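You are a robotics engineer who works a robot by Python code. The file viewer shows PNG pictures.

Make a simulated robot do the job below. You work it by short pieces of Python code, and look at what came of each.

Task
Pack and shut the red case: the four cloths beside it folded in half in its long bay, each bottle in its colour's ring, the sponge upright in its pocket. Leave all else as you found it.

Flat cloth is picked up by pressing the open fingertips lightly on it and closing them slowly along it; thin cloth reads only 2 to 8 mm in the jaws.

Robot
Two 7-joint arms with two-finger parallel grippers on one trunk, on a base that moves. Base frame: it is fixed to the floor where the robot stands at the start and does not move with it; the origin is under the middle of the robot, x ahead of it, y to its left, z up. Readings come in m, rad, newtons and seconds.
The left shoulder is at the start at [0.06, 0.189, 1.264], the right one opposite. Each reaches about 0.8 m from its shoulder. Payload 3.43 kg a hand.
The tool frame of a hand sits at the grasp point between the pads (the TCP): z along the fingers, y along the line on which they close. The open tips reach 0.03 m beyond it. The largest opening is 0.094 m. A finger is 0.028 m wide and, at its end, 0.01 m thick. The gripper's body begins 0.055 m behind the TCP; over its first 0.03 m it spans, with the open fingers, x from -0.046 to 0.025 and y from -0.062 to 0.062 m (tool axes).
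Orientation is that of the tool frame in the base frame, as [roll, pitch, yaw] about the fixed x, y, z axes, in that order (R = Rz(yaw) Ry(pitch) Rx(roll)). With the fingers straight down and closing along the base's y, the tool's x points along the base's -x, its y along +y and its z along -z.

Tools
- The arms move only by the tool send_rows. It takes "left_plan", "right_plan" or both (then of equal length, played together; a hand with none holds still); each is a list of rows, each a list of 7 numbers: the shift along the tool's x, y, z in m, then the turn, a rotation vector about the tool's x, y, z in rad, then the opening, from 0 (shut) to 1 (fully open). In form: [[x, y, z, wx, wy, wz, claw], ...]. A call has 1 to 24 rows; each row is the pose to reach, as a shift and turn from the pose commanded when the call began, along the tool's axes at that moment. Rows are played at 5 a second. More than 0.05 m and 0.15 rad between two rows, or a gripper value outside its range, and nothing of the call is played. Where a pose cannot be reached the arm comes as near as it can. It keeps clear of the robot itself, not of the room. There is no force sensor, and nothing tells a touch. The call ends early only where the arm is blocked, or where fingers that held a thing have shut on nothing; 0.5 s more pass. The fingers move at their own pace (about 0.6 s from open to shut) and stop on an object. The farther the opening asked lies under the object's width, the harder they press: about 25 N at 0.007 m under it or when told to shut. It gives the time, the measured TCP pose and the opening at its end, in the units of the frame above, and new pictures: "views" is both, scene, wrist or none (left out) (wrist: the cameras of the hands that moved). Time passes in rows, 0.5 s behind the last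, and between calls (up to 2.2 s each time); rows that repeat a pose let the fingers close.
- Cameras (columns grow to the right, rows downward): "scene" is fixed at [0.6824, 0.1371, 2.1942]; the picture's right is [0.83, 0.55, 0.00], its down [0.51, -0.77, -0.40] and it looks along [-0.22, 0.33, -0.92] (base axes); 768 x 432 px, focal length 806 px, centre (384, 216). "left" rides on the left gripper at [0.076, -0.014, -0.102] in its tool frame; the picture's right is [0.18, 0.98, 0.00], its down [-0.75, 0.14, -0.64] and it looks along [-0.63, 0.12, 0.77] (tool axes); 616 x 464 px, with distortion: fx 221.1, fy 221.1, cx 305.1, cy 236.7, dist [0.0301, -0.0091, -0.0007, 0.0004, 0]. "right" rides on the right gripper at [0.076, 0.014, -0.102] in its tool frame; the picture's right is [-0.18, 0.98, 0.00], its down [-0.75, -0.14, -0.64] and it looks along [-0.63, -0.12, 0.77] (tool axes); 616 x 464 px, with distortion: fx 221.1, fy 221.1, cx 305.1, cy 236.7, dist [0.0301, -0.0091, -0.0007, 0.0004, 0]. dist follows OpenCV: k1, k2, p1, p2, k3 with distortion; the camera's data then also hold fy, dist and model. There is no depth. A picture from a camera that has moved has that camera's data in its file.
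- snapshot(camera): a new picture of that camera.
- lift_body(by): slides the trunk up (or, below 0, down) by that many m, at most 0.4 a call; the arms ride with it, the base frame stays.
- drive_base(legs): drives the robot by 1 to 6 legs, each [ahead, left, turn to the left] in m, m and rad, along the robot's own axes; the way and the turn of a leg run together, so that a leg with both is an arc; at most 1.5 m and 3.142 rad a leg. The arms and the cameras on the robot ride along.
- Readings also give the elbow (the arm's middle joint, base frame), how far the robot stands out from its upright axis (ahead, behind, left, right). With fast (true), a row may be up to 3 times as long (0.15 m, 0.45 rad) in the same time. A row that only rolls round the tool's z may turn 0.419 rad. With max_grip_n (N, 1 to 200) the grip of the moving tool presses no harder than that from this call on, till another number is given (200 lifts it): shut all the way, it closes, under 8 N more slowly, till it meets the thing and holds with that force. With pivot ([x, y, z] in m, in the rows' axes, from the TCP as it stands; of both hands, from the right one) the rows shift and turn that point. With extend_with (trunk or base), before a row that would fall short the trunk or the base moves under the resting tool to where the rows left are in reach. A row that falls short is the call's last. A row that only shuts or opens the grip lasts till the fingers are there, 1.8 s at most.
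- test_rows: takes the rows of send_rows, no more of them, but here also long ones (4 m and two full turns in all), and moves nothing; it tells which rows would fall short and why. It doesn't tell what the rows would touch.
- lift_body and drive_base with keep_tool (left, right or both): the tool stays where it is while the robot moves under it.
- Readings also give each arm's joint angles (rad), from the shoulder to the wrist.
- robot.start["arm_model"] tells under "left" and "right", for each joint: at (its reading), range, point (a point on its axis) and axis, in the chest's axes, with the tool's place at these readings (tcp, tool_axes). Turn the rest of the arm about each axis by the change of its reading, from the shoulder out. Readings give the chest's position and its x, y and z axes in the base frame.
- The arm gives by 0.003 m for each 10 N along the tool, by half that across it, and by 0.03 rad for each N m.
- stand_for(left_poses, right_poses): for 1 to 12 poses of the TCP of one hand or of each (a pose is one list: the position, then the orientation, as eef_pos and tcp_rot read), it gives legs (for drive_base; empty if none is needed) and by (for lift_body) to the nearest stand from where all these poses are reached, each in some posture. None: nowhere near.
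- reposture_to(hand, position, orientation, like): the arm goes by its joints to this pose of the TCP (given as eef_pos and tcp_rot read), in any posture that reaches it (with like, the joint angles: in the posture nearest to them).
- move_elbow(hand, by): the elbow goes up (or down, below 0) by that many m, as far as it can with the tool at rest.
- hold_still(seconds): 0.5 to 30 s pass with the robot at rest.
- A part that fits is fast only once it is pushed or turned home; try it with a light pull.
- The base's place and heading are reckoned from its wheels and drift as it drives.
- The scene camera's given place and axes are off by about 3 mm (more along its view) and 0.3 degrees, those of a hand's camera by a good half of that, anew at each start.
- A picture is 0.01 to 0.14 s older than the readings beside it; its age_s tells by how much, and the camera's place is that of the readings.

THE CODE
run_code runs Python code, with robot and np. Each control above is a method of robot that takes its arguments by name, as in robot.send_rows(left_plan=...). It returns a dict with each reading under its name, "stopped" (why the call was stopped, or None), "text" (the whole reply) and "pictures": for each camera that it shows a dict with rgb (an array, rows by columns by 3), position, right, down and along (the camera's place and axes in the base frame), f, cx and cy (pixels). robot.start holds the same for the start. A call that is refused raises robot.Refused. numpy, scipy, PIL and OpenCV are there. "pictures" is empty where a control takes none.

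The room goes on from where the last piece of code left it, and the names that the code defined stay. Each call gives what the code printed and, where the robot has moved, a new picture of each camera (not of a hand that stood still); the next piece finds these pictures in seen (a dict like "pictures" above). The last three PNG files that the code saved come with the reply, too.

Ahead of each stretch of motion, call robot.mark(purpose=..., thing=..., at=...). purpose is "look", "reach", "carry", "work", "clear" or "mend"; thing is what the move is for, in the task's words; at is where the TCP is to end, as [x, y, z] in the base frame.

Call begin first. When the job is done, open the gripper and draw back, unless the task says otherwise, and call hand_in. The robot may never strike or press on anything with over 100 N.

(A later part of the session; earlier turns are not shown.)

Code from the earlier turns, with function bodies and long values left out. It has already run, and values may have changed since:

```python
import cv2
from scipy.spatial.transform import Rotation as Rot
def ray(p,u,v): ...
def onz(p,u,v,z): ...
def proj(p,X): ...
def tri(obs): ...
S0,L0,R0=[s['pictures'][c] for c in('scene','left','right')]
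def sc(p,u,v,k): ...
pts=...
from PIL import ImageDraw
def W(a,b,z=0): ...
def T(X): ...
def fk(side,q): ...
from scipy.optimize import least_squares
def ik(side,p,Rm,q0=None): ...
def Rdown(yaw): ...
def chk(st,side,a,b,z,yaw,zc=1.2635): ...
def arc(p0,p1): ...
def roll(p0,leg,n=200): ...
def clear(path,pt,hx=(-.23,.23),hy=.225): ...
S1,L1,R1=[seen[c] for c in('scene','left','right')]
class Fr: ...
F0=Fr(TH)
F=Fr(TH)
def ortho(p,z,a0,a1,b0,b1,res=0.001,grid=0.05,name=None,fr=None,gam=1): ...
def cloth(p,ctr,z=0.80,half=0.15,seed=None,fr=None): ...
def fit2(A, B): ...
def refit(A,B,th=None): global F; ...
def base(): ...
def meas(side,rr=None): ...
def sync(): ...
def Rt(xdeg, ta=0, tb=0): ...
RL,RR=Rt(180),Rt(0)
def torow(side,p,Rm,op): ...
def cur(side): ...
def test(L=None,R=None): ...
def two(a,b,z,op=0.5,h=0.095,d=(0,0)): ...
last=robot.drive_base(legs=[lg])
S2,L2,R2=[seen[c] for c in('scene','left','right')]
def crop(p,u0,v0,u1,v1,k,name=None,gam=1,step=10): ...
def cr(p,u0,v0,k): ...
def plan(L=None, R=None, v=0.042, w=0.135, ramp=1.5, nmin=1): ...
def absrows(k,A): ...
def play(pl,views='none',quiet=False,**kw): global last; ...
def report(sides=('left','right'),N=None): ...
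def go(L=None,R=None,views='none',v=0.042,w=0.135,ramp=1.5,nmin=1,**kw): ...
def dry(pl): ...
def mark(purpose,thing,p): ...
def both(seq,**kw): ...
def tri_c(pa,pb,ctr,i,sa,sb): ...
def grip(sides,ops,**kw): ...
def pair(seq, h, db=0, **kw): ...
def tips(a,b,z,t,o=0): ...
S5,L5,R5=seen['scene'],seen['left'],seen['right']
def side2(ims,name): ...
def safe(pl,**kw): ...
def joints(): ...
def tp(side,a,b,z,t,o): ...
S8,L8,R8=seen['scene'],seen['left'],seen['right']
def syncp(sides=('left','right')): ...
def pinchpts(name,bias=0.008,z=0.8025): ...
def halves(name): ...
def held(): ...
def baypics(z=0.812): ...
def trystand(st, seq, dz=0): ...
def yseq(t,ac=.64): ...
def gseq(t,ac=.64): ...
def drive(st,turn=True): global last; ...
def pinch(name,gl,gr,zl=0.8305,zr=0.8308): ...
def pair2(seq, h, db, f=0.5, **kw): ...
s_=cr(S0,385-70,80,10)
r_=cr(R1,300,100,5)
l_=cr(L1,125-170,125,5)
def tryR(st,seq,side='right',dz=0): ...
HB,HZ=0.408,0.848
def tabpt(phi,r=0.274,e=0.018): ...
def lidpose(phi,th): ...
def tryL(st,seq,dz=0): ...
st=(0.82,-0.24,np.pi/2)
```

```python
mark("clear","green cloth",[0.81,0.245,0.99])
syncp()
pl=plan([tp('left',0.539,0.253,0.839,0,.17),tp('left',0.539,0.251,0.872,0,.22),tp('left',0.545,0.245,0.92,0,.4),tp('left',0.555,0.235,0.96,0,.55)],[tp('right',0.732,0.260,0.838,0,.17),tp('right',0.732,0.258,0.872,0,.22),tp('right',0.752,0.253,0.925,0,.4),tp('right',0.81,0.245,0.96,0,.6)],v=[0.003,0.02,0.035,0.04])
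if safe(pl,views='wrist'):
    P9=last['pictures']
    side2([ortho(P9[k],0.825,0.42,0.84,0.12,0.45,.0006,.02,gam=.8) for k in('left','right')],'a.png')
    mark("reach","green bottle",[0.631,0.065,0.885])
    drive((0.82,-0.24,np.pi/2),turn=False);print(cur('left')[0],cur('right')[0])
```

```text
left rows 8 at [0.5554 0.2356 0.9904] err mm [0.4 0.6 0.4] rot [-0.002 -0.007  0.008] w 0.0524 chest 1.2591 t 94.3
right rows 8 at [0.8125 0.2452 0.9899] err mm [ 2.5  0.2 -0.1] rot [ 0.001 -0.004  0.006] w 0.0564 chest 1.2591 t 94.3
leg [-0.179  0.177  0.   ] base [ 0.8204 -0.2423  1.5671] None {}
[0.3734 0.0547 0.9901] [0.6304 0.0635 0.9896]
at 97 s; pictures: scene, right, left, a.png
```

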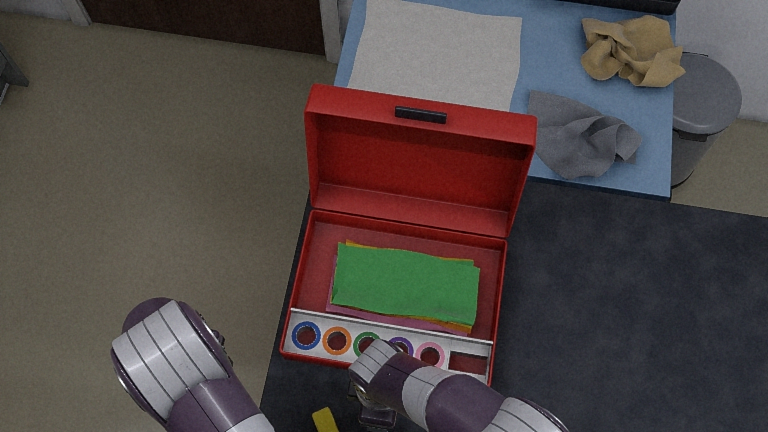

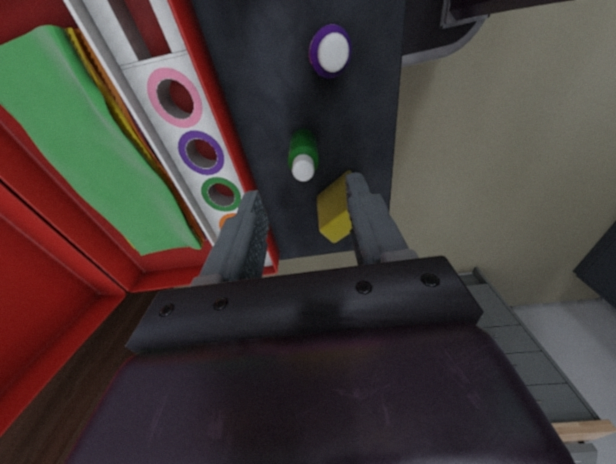

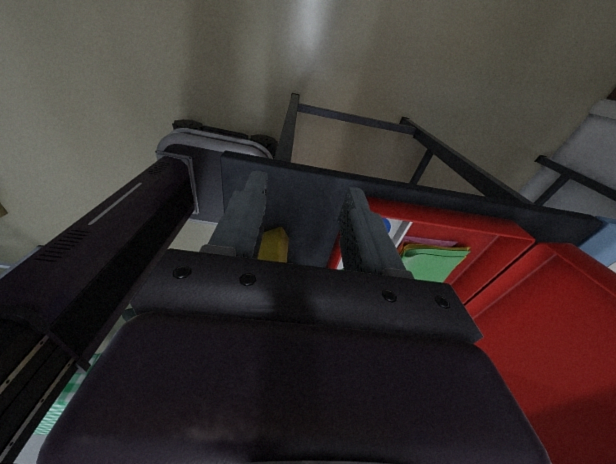

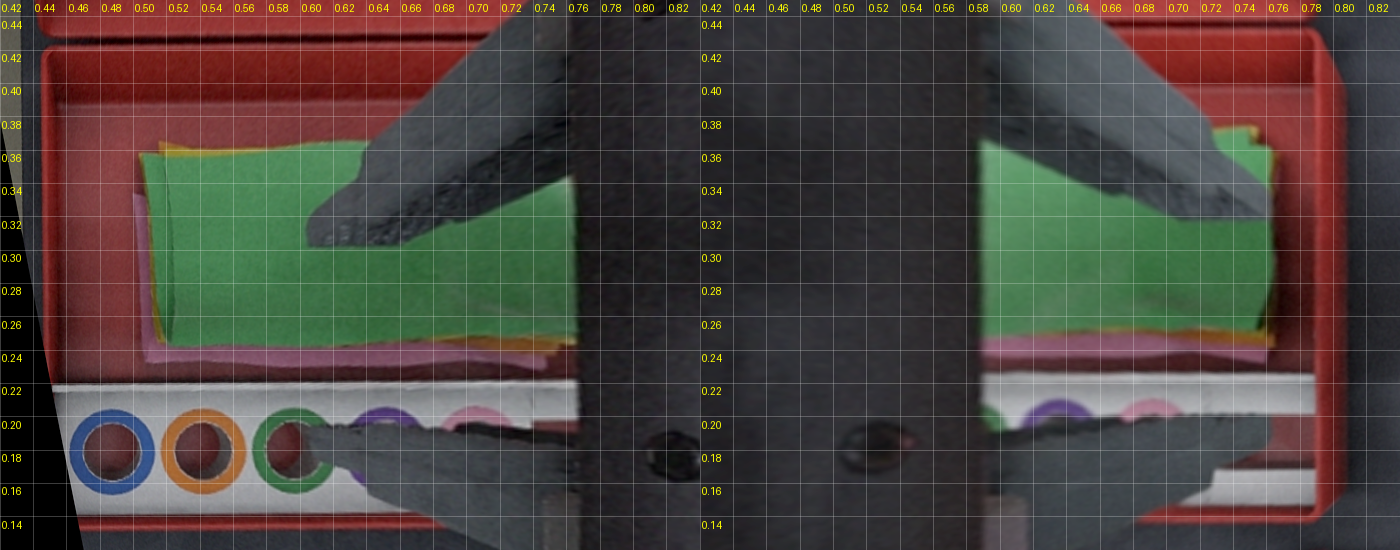

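```python
RA=seen['right'];LA=seen['left']
def circ(p,z,c,r0,dr=0.004,n=72,sign=None,chan=None):
    # fit a circle at height z to the strongest edge near radius r0
    c=np.array(c,float);img=p['rgb'].astype(np.float32)
    for it in range(4):
        an=np.linspace(0,2*np.pi,n,endpoint=False);rs=np.linspace(r0-dr,r0+dr,41)
        P=np.stack([c[0]+rs[None]*np.cos(an)[:,None],c[1]+rs[None]*np.sin(an)[:,None],np.full((n,41),z)],-1)
        uv=proj(p,F.W(P.reshape(-1,3))).reshape(n,41,2).astype(np.float32)
        v=cv2.remap(img,uv[...,0],uv[...,1],cv2.INTER_CUBIC);v=cv2.GaussianBlur(v,(7,1),1.5)
        g=np.gradient(v,axis=1);g=np.linalg.norm(g,axis=2) if sign is None else sign*g.mean(2)
        j=g.argmax(1);w=g.max(1);Q=P[np.arange(n),j,:2]
        f=least_squares(lambda x:(np.linalg.norm(Q-x[:2],axis=1)-x[2])*np.sqrt(np.clip(w/np.median(w),0,1)),[*c,r0],loss='cauchy',f_scale=0.0004)
        c=f.x[:2];r0=f.x[2];dr=max(dr*.7,.002)
    return np.round(np.r_[c,r0],4),round(float(np.median(abs(f.fun))),5)
RING={'blue':.487,'orange':.540,'green':.594,'purple':.647,'pink':.700}
for nm,p in(('RA',RA),('R5',R5),('R8',R8),('R2',R2)):
    for z in(.833,.836):
        print(nm,z,[circ(p,z,(RING[n],.185),.025)[0].tolist() for n in('green','purple','pink')])
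print('holes',[circ(RA,.835,(RING[n],.185),.0165)[0].tolist() for n in('green','purple','pink')])
print('caps',circ(RA,.888,(.631,.065),.011,.006,sign=-1),circ(RA,.888,(.71,.028),.011,.006,sign=-1))
side2([ortho(RA,z,0.5,0.8,-.03,0.25,.0004,.02,gam=.8) for z in(.835,.888)],'a.png')
crop(RA,140,10,370,250,5,'b.png',.6)
```

```text
RA 0.833 [[0.5917, 0.1842, 0.0218], [0.6457, 0.1855, 0.0225], [0.7015, 0.184, 0.0247]]
RA 0.836 [[0.5923, 0.1827, 0.021], [0.6463, 0.1841, 0.0222], [0.7004, 0.1877, 0.0254]]
R5 0.833 [[0.5896, 0.1875, 0.0249], [0.6431, 0.1875, 0.0249], [0.6965, 0.1876, 0.0252]]
R5 0.836 [[0.5923, 0.1894, 0.0246], [0.6452, 0.1894, 0.0246], [0.6979, 0.1894, 0.0249]]
R8 0.833 [[0.5914, 0.1851, 0.0234], [0.6437, 0.1863, 0.0249], [0.6971, 0.1864, 0.0251]]
R8 0.836 [[0.5941, 0.1865, 0.0236], [0.6461, 0.1872, 0.0245], [0.6987, 0.1872, 0.0247]]
R2 0.833 [[0.5914, 0.1846, 0.0249], [0.6453, 0.1844, 0.0248], [0.699, 0.1845, 0.025]]
R2 0.836 [[0.5928, 0.1842, 0.0247], [0.6462, 0.184, 0.0247], [0.6996, 0.1842, 0.0249]]
holes [[0.5936, 0.1819, 0.0179], [0.6446, 0.1808, 0.0202], [0.6975, 0.1834, 0.0207]]
caps (array([0.6275, 0.0659, 0.0102]), 0.00022) (array([0.7021, 0.0303, 0.0106]), 0.0001)
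at 97 s; pictures: a.png, b.png
```

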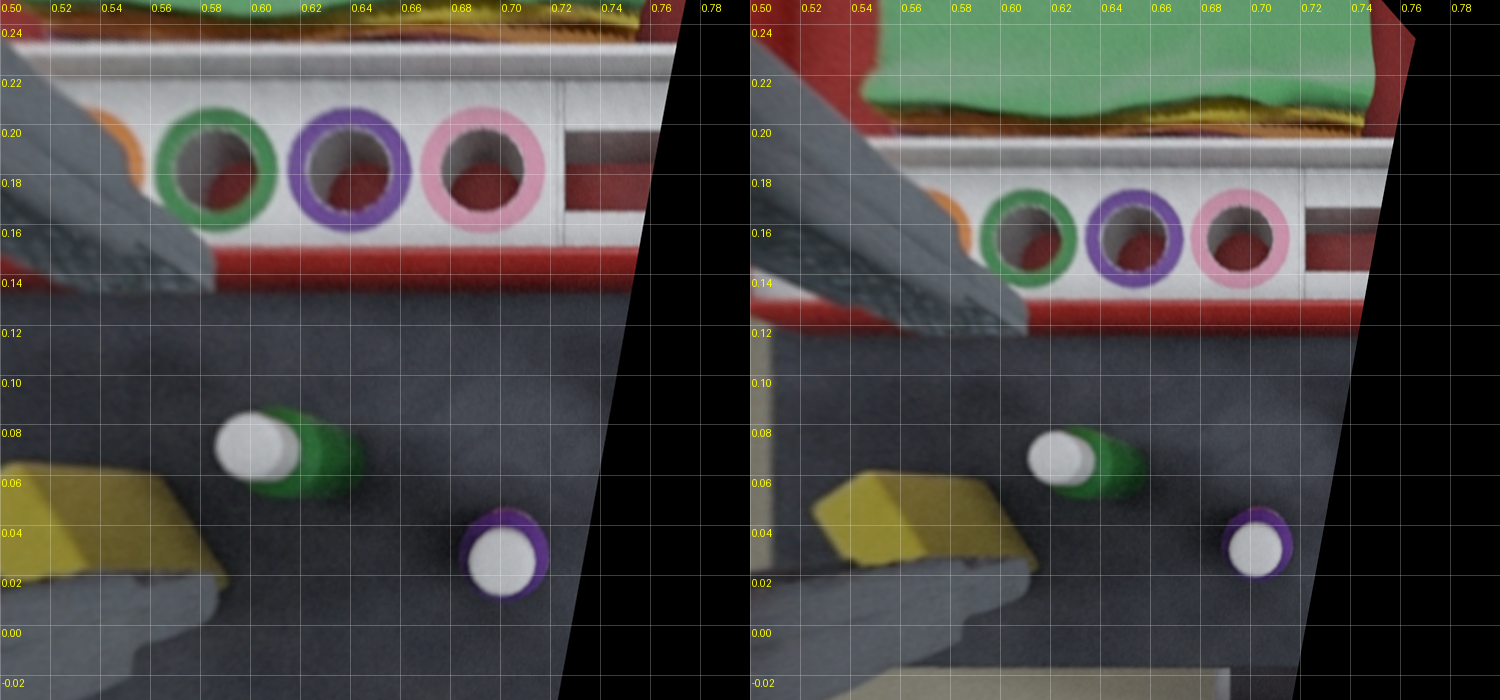

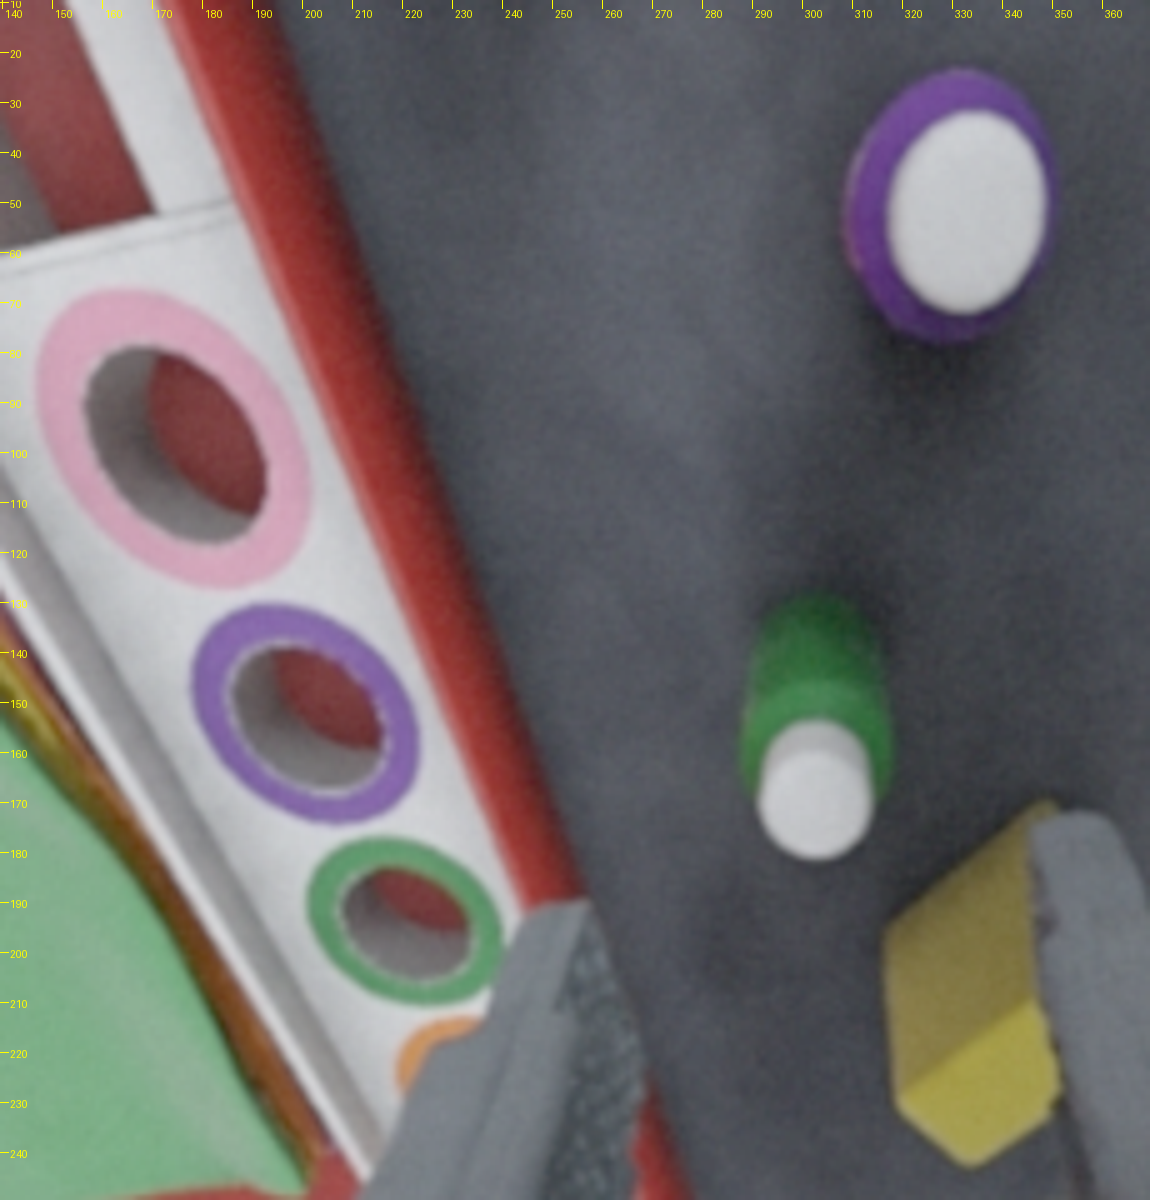

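```python
print([circ(RA,.835,(a,.182),.025,.002)[0].tolist() for a in(.5865,.64,.693)],circ(RA,.888,(.6215,.067),.0107,.002))
syncp()
gb=np.array([0.6222,0.0668])
safe(plan(None,[([gb[0]+.001,gb[1],0.935],RR,.6),([*gb,0.883],RR,.6)],v=[0.035,0.022]))
```

```text
[[0.5863, 0.1821, 0.0248], [0.6395, 0.1822, 0.025], [0.6928, 0.182, 0.0252]] (array([0.6219, 0.067 , 0.0106]), 0.00022)
right rows 6 at [0.6237 0.0679 0.8829] err mm [ 1.5  1.1 -0.1] rot [-0.002 -0.004  0.006] w 0.0564 chest 1.259 t 98.0
at 98 s; pictures: scene, right
```

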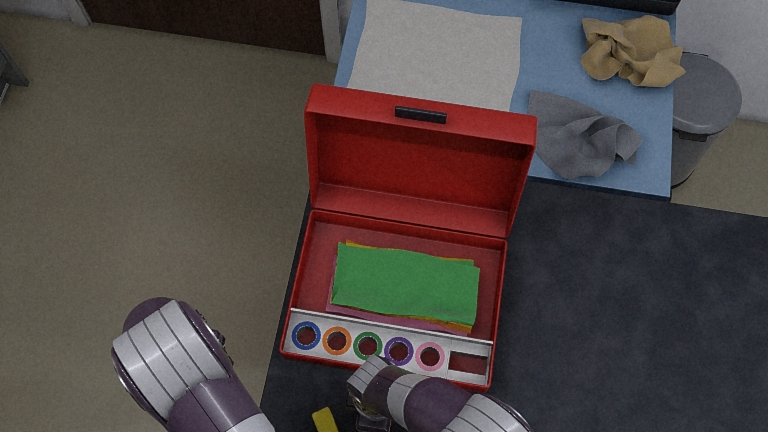

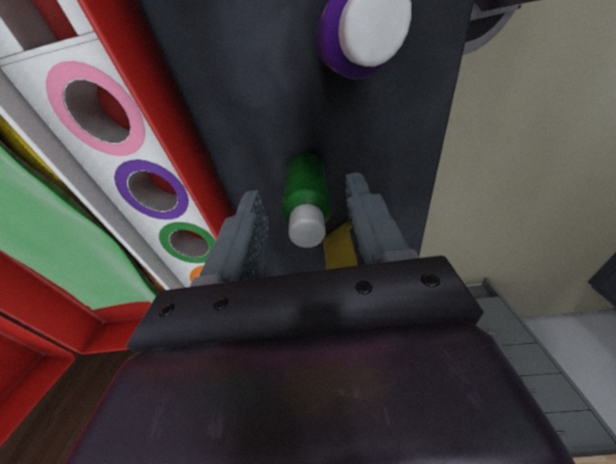

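```python
RB=seen['right']
for z in(.886,.888,.890): print(z,circ(RB,z,(.622,.067),.0107,.002),circ(RA,z,(.622,.067),.0107,.002))
for z in(.833,.835,.837): print(z,[circ(RB,z,(a,.182),.025,.002)[0].tolist() for a in(.5865,.64,.693)],[circ(RA,z,(a,.182),.025,.002)[0].tolist() for a in(.5865,.64,.693)])
grip(('right',),[0.],max_grip_n=15)
```

```text
0.886 (array([0.6219, 0.0668, 0.0107]), 0.00013) (array([0.621 , 0.0671, 0.0107]), 0.00023)
0.888 (array([0.6235, 0.0665, 0.0105]), 0.00012) (array([0.6219, 0.0669, 0.0106]), 0.00022)
0.89 (array([0.6251, 0.0662, 0.0103]), 0.00013) (array([0.6227, 0.0668, 0.0105]), 0.0002)
0.833 [[0.5867, 0.1817, 0.0249], [0.64, 0.1815, 0.025], [0.6931, 0.1813, 0.0252]] [[0.5853, 0.1832, 0.0251], [0.6389, 0.1832, 0.0251], [0.6927, 0.1831, 0.0254]]
0.835 [[0.5883, 0.18, 0.0246], [0.6408, 0.1798, 0.0247], [0.6932, 0.1797, 0.0248]] [[0.5863, 0.1821, 0.0248], [0.6395, 0.1822, 0.025], [0.6928, 0.182, 0.0252]]
0.837 [[0.5897, 0.1783, 0.0243], [0.6416, 0.1781, 0.0244], [0.6933, 0.178, 0.0245]] [[0.5872, 0.1811, 0.0247], [0.64, 0.1811, 0.0247], [0.6929, 0.181, 0.025]]
right rows 1 at [0.624  0.0675 0.8833] err mm [1.8 0.7 0.3] rot [-0.    -0.007  0.006] w 0.0302 chest 1.259 t 99.4
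at 99 s; pictures: scene, right
```

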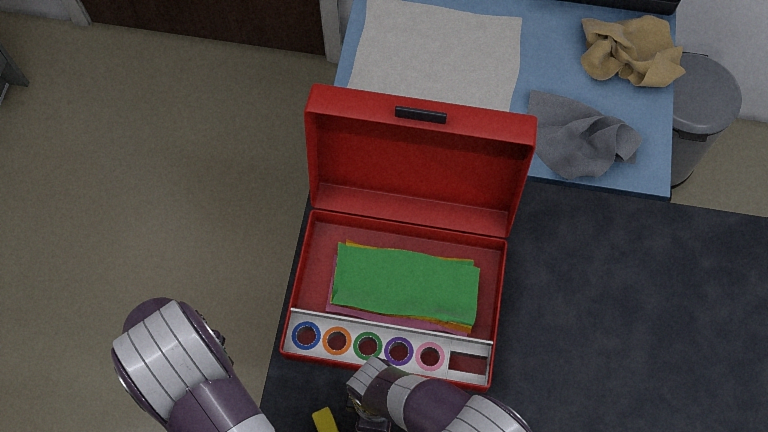

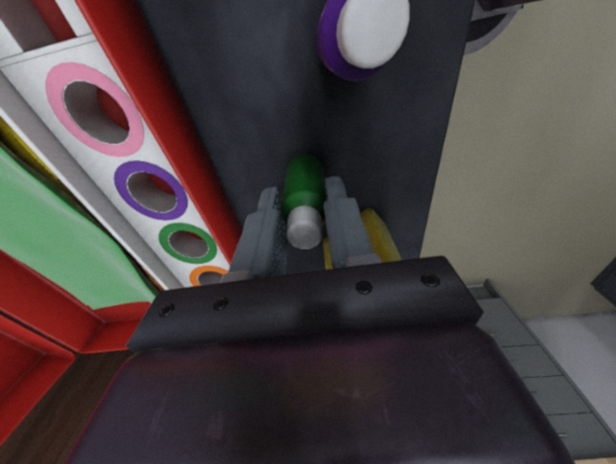

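```python
RC=seen['right'];c=circ(RC,.885,(.621,.068),.0107,.002);print(c)
off=c[0][:2]-F.T(meas('right')[0])[:2];print(off)
syncp(('right',));p0_=cur('right')[0]
tg=np.array([0.585,0.1835])-off
mark("carry","green bottle",[*tg,0.887])
safe(plan(None,[([p0_[0],p0_[1]+.002,0.925],RR,0),([p0_[0]-.01,0.105,0.956],RR,0),([tg[0]+.003,0.168,0.952],RR,0),([*tg,0.924],RR,0)],v=[0.028,0.032,0.03,0.018]))
```

```text
(array([0.6195, 0.0682, 0.0105]), 0.00027)
[-0.0045  0.0007]
right rows 9 at [0.5882 0.183  0.9234] err mm [-1.3  0.2 -0.6] rot [ 0.001 -0.002  0.006] w 0.0301 chest 1.259 t 101.5
at 102 s; pictures: scene, right
```

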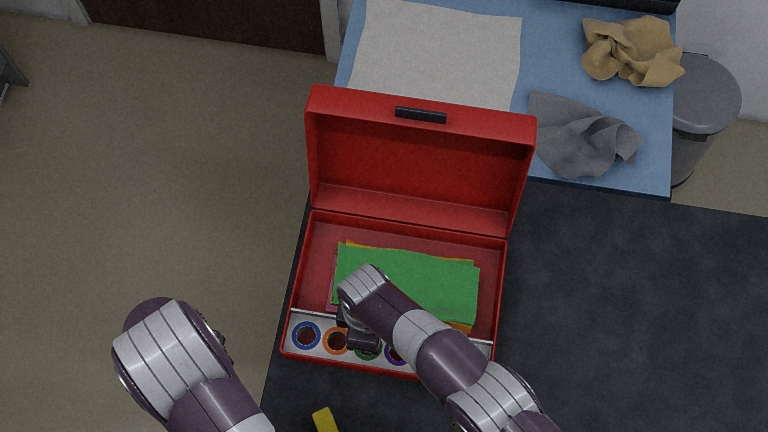

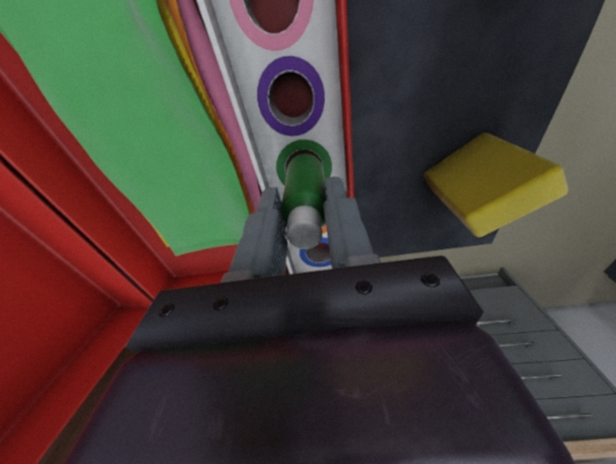

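```python
def arcfit(p,z,c,r0,a0,a1,dr=0.003,fixr=True,n=50):
    c=np.array(c,float);img=p['rgb'].astype(np.float32)
    for it in range(3):
        an=np.radians(np.linspace(a0,a1,n));rs=np.linspace(r0-dr,r0+dr,41)
        P=np.stack([c[0]+rs[None]*np.cos(an)[:,None],c[1]+rs[None]*np.sin(an)[:,None],np.full((n,41),z)],-1)
        uv=proj(p,F.W(P.reshape(-1,3))).reshape(n,41,2).astype(np.float32)
        v=cv2.GaussianBlur(cv2.remap(img,uv[...,0],uv[...,1],cv2.INTER_CUBIC),(7,1),1.5)
        g=np.linalg.norm(np.gradient(v,axis=1),axis=2);Q=P[np.arange(n),g.argmax(1),:2]
        f=least_squares(lambda x:np.linalg.norm(Q-x[:2],axis=1)-r0,c,loss='cauchy',f_scale=0.0004);c=f.x;dr=max(dr*.7,.0015)
    return np.round(c,4),round(float(np.median(abs(f.fun))),5)
def overlay(p,circles,box,k=9,name='a.png',gam=.55):
    im=crop(p,*box,k,gam=gam);d=ImageDraw.Draw(im)
    for (a,b,z,r,col) in circles:
        an=np.linspace(0,2*np.pi,49);q=proj(p,F.W(np.stack([a+r*np.cos(an),b+r*np.sin(an),np.full(49,z)],1)))
        for u,v in q:
            x,y=(u-box[0]+.5)*k,(v-box[1]+.5)*k;d.ellipse([x-1.2,y-1.2,x+1.2,y+1.2],fill=col)
    if name: im.save(name)
    return im
ZP=0.8315
RD=seen['right'];P=F.T(meas('right')[0]);dz=P[2]-0.8833
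print('purple',circ(RD,ZP,(.639,.1835),.025,.003))
rg=arcfit(RD,ZP,(.585,.1835),.025,-110,110);cp=circ(RD,.885+dz,P[:2]+off,.0107,.002);print('ring',rg,'cap',cp,'tcp',P)
cc=cp[0]
overlay(RD,[(*rg[0],ZP,.025,'red'),(*rg[0],ZP,.0168,'red'),(cc[0],cc[1],.885+dz,.0107,'cyan'),(cc[0],cc[1],.8005+dz,.0153,'yellow'),(cc[0],cc[1],.868+dz,.0153,'yellow')],(255,125,355,260))
```

```text
purple (array([0.6393, 0.1843, 0.0251]), 0.00012)
ring (array([0.5857, 0.1844]), 0.00016) cap (array([0.5843, 0.1843, 0.011 ]), 0.00028) tcp [0.5882 0.183  0.9234]
at 102 s; pictures: a.png
```

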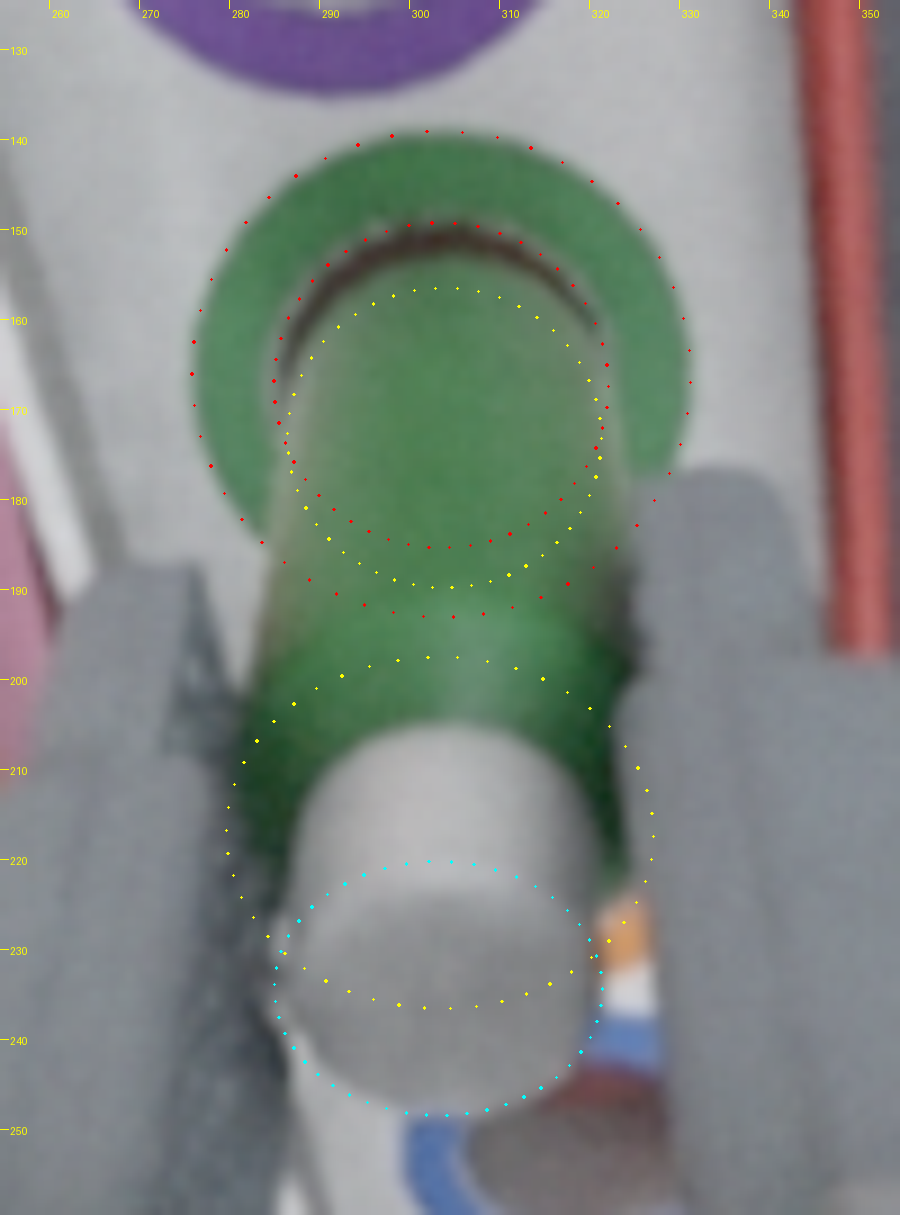

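```python
for nm,p,z,c in(('RA',RA,.8005,(.621,.067)),('RB',RB,.8005,(.621,.067)),('RC',RC,.8005,(.621,.067)),('RD',RD,.8005+dz,(.5865,.1843))):
    print(nm,'foot',arcfit(p,z,c,.0153,-55,55,.002),'cap back',arcfit(p,z+.0845,c if nm!='RD' else (.5843,.1843),.0107,125,235,.002))
ims=[overlay(p,[(.621,.067,.885,.0107,'cyan'),(.621,.067,.8005,.0153,'yellow'),(.621,.067,.868,.0153,'yellow')],(270,140,340,260),7,None) for p in(RB,RC)]+[crop(RD,270,140,340,260,7,gam=.55)]
side2(ims,'a.png')
```

```text
RA foot (array([0.6223, 0.0675]), 0.00044) cap back (array([0.6206, 0.0672]), 0.00025)
RB foot (array([0.6232, 0.0673]), 0.00032) cap back (array([0.6209, 0.0671]), 0.00013)
RC foot (array([0.6225, 0.0674]), 0.00042) cap back (array([0.6195, 0.0682]), 0.00019)
RD foot (array([0.587 , 0.1831]), 0.00013) cap back (array([0.584 , 0.1836]), 0.00026)
at 102 s; pictures: a.png
```

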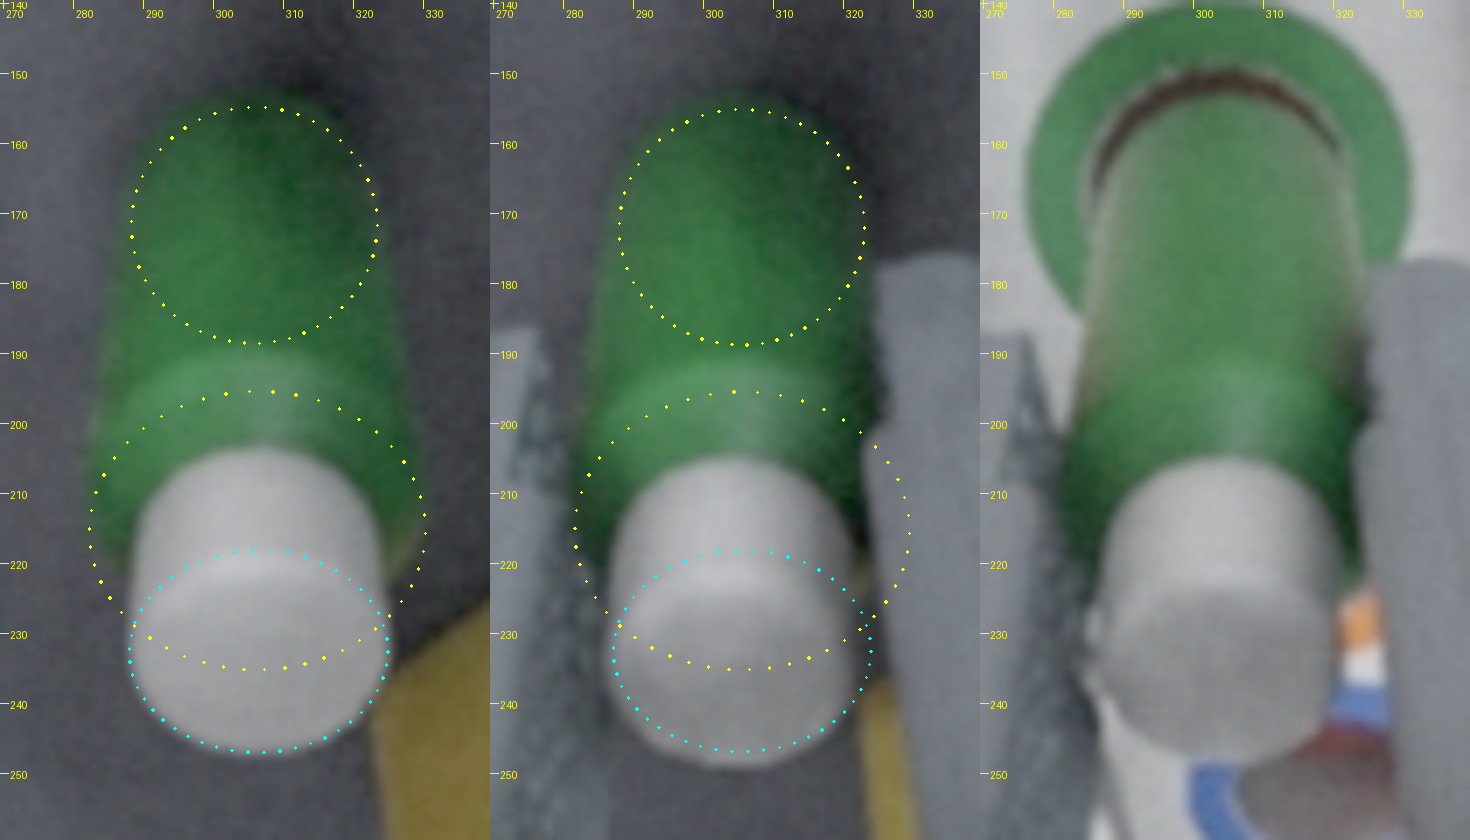

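```python
syncp(('right',));p0_=cur('right')[0];q=p0_[:2]+[-0.0006,0.001]
safe(plan(None,[([*q,0.917],RR,0),([*q,0.8875],RR,0)],v=[0.005,0.009]))
```

```text
right rows 7 at [0.5877 0.1841 0.8887] err mm [0.1 0.2 1.2] rot [ 0.004 -0.003  0.004] w 0.0301 chest 1.2568 t 103.3
at 103 s; pictures: scene, right
```

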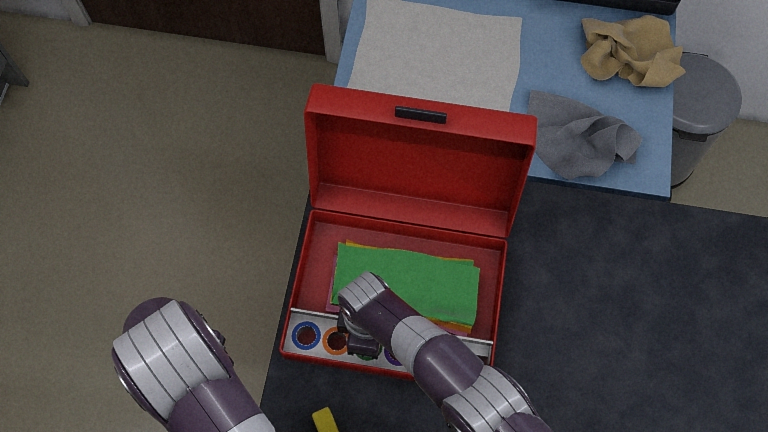

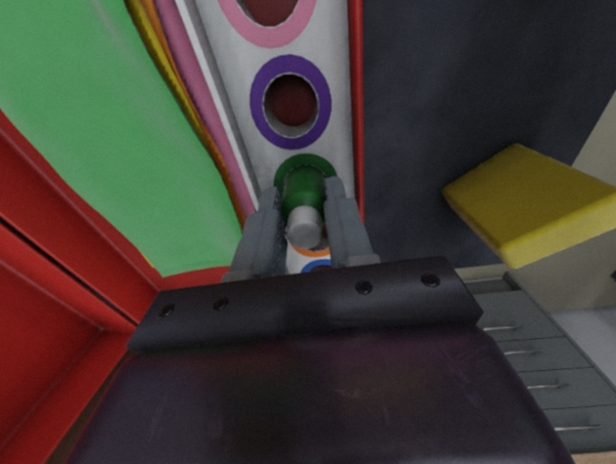

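```python
print(circ(seen['right'],.885+.0054,(.584,.185),.0107,.002),circ(RB,.885,(.7022,.030),.0107,.002),circ(RA,.885,(.7022,.030),.0107,.002))
def release_and(q,nxt,thing,nthing,z=0.8885):
    mark("clear",thing,[*q,0.945])
    if not safe(plan(None,[([*q,z+.001],RR,.46)],v=0.004),quiet=True): return
    mark("reach",nthing,[*nxt,0.883])
    dd=nxt-q
    safe(plan(None,[([*q,0.925],RR,.48),([*(q+.3*dd),0.956],RR,.56),([*(q+.92*dd),0.945],RR,.6),([*nxt,0.915],RR,.6),([*nxt,0.883],RR,.6)],v=[.028,.036,.04,.028,.02]))
pb=np.array([0.7030,0.0302])
release_and(q,pb,"green bottle","purple bottle")
```

```text
(array([0.5835, 0.1856, 0.011 ]), 0.00044) (array([0.703 , 0.0304, 0.0114]), 0.0001) (array([0.702 , 0.0301, 0.0108]), 0.0001)
right rows 11 at [0.7043 0.03   0.8831] err mm [ 1.3 -0.2  0.1] rot [ 0.001 -0.005  0.006] w 0.0559 chest 1.259 t 106.8
at 107 s; pictures: scene, right
```

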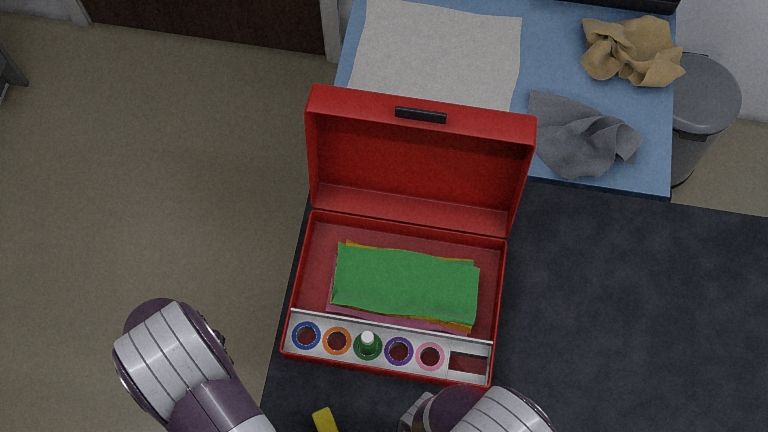

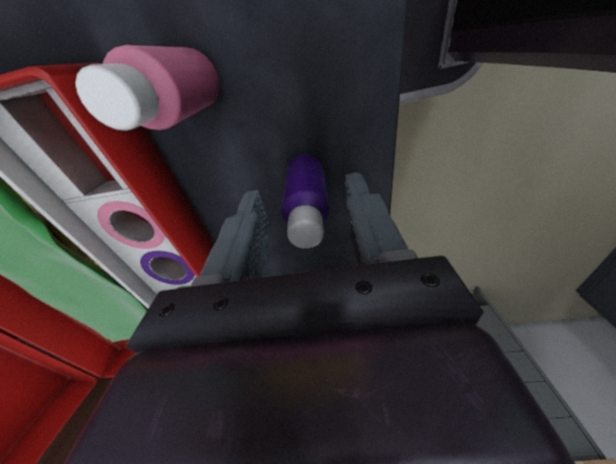

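```python
RE=seen['right'];print('purple cap',circ(RE,.885,(.702,.030),.0107,.002),'foot',arcfit(RE,.8005,(.703,.030),.0153,-55,55,.002))
pk=circ(RE,.885,(.780,.092),.0107,.005);pk=circ(RE,.885,pk[0][:2],.0107,.002);print('pink cap',pk)
def take_to(name,ringxy):
    global zg
    grip(('right',),[0.],max_grip_n=15)
    if not 0.027<last['right_width']<0.034: print('grip?');return
    syncp(('right',));p0_=cur('right')[0];zg=p0_[2]
    tg=np.array(ringxy)+[0.0028,-0.0003];dd=tg-p0_[:2]
    mark("carry",name+" bottle",[*tg,0.888])
    safe(plan(None,[([*(p0_[:2]+.02*dd),0.925],RR,0),([*(p0_[:2]+.33*dd),0.956],RR,0),([*(p0_[:2]+.88*dd),0.952],RR,0),([*tg,0.924],RR,0)],v=[0.028,0.034,0.034,0.018]))
take_to('purple',(0.6393,0.1843))
```

```text
purple cap (array([0.7009, 0.0302, 0.0107]), 0.00018) foot (array([0.7028, 0.0302]), 0.00028)
pink cap (array([0.7797, 0.0927, 0.0107]), 0.0001)
right rows 1 at [0.7042 0.0301 0.8833] err mm [ 1.2 -0.1  0.3] rot [ 0.001 -0.003  0.006] w 0.0301 chest 1.259 t 108.5
right rows 10 at [0.6413 0.1842 0.9247] err mm [-0.8  0.2  0.7] rot [ 0.002 -0.005  0.004] w 0.03 chest 1.259 t 110.9
at 111 s; pictures: scene, right
```

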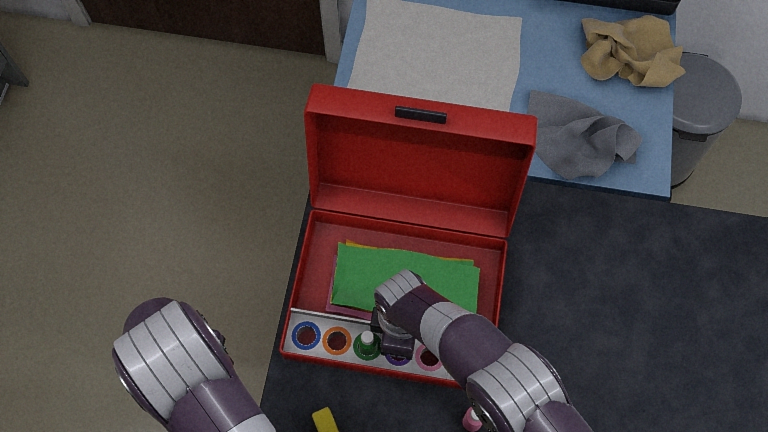

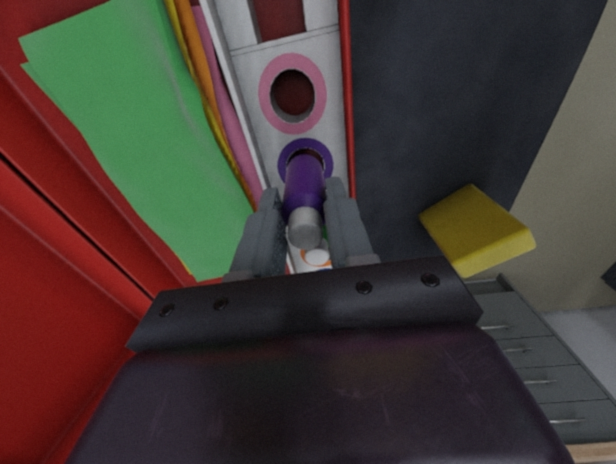

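```python
def offset(ringxy):
    p=seen['right'];P=F.T(meas('right')[0]);dz=P[2]-zg
    rg=arcfit(p,ZP,ringxy,.025,-110,110);ft=arcfit(p,.8005+dz,P[:2]+[-.0015,0],.0153,-55,55,.002);cp=arcfit(p,.885+dz,P[:2]+[-.004,.0006],.0107,110,250,.002)
    ax=0.6*ft[0]+0.4*(cp[0]+[.0015,0]);print('ring',rg,'foot',ft,'cap',cp,'tcp',P,'corr mm',1e3*(rg[0]-ax))
    overlay(p,[(*rg[0],ZP,.025,'red'),(*rg[0],ZP,.0168,'red'),(*cp[0],.885+dz,.0107,'cyan'),(*ft[0],.8005+dz,.0153,'yellow')],(255,125,355,260),7)
    return rg[0]-ax
corr=offset((0.6393,0.1843));print('pink ring',circ(seen['right'],ZP,(.693,.184),.025,.003))
```

```text
ring (array([0.6395, 0.184 ]), 0.00019) foot (array([0.6395, 0.1849]), 0.00016) cap (array([0.6367, 0.1842]), 0.00033) tcp [0.6413 0.1842 0.9247] corr mm [ 0.52 -0.62]
pink ring (array([0.6933, 0.1841, 0.0254]), 0.0001)
at 111 s; pictures: a.png
```

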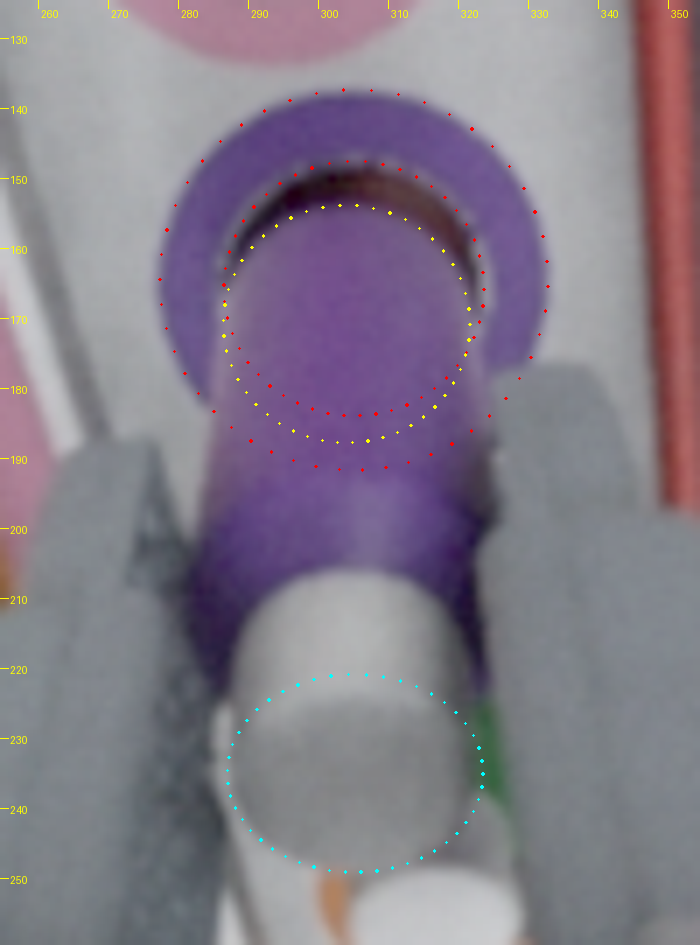

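```python
def insert(corr):
    global q
    syncp(('right',));q=cur('right')[0][:2]+corr
    if not safe(plan(None,[([*q,0.917],RR,0),([*q,0.8878],RR,0)],v=[0.005,0.009]),views='wrist'): return False
    P=F.T(meas('right')[0]);cp=arcfit(last['pictures']['right'],.885+P[2]-zg,P[:2]+[-.004,.0006],.0107,110,250,.003)
    print('cap-tcp',cp[0]-P[:2],cp[1]);return P[2]<0.8905 and np.linalg.norm(cp[0]-P[:2]-[-.0043,.0005])<0.0025 and cp[1]<.0006
if insert(corr): release_and(q,np.array([0.7802,0.0927]),"purple bottle","pink bottle")
```

```text
right rows 7 at [0.6418 0.1833 0.8885] err mm [ 0.  -0.3  0.7] rot [ 0.002 -0.005  0.006] w 0.0301 chest 1.2591 t 112.5
cap-tcp [-0.0056  0.0015] 0.00026
right rows 10 at [0.7807 0.0933 0.8826] err mm [ 0.5  0.6 -0.4] rot [-0.005 -0.005  0.006] w 0.0561 chest 1.259 t 115.9
at 116 s; pictures: scene, right
```

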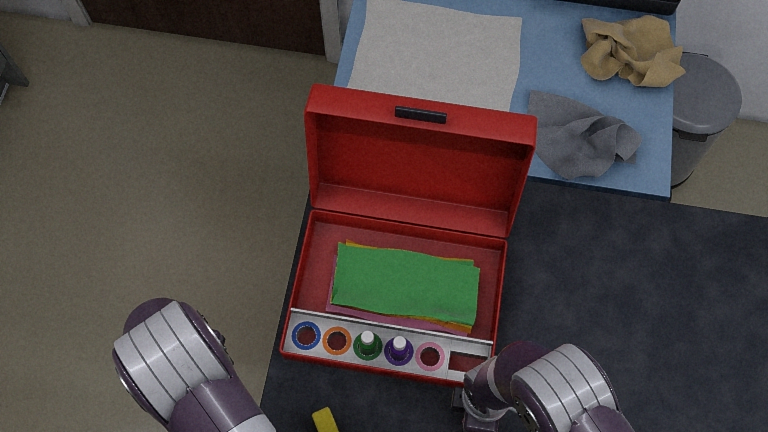

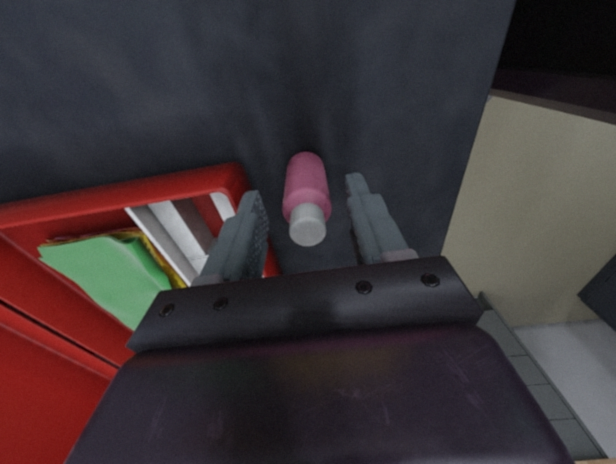

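```python
take_to('pink',(0.6925,0.1841))
```

```text
right rows 1 at [0.7808 0.0929 0.8829] err mm [ 0.6  0.2 -0.1] rot [-0.001 -0.003  0.004] w 0.0302 chest 1.259 t 117.7
right rows 9 at [0.6948 0.1839 0.9236] err mm [-0.5  0.1 -0.4] rot [-0.001 -0.005  0.004] w 0.0301 chest 1.259 t 120.0
at 120 s; pictures: scene, right
```

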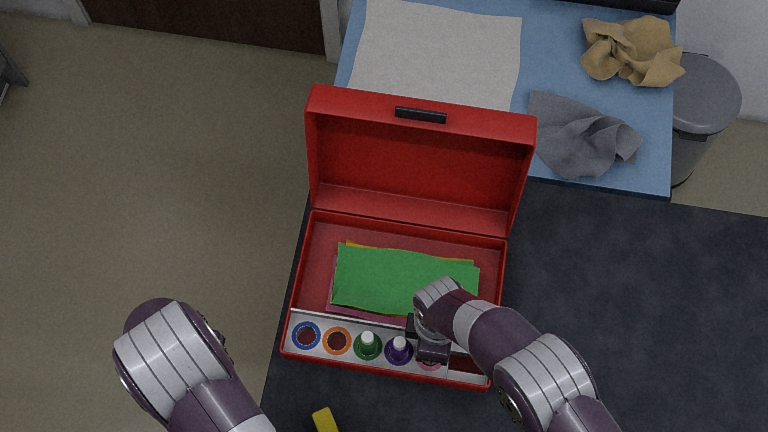

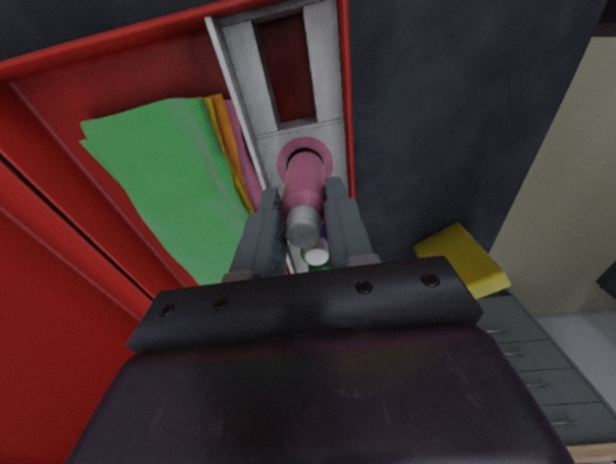

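```python
RG=seen['right']
corr=offset((0.693,0.184))
ortho(RG,ZP,0.70,0.82,0.135,0.235,.00015,.01,name='b.png',gam=.7)
side2([crop(RD,415,120,575,250,5,gam=.7),crop(RG,380,200,540,330,5,gam=.7)],'c.png')
```

```text
ring (array([0.6942, 0.184 ]), 0.00017) foot (array([0.6952, 0.183 ]), 0.00016) cap (array([0.6918, 0.186 ]), 0.00049) tcp [0.6948 0.1839 0.9236] corr mm [-0.24 -0.2 ]
at 120 s; pictures: a.png, b.png, c.png
```

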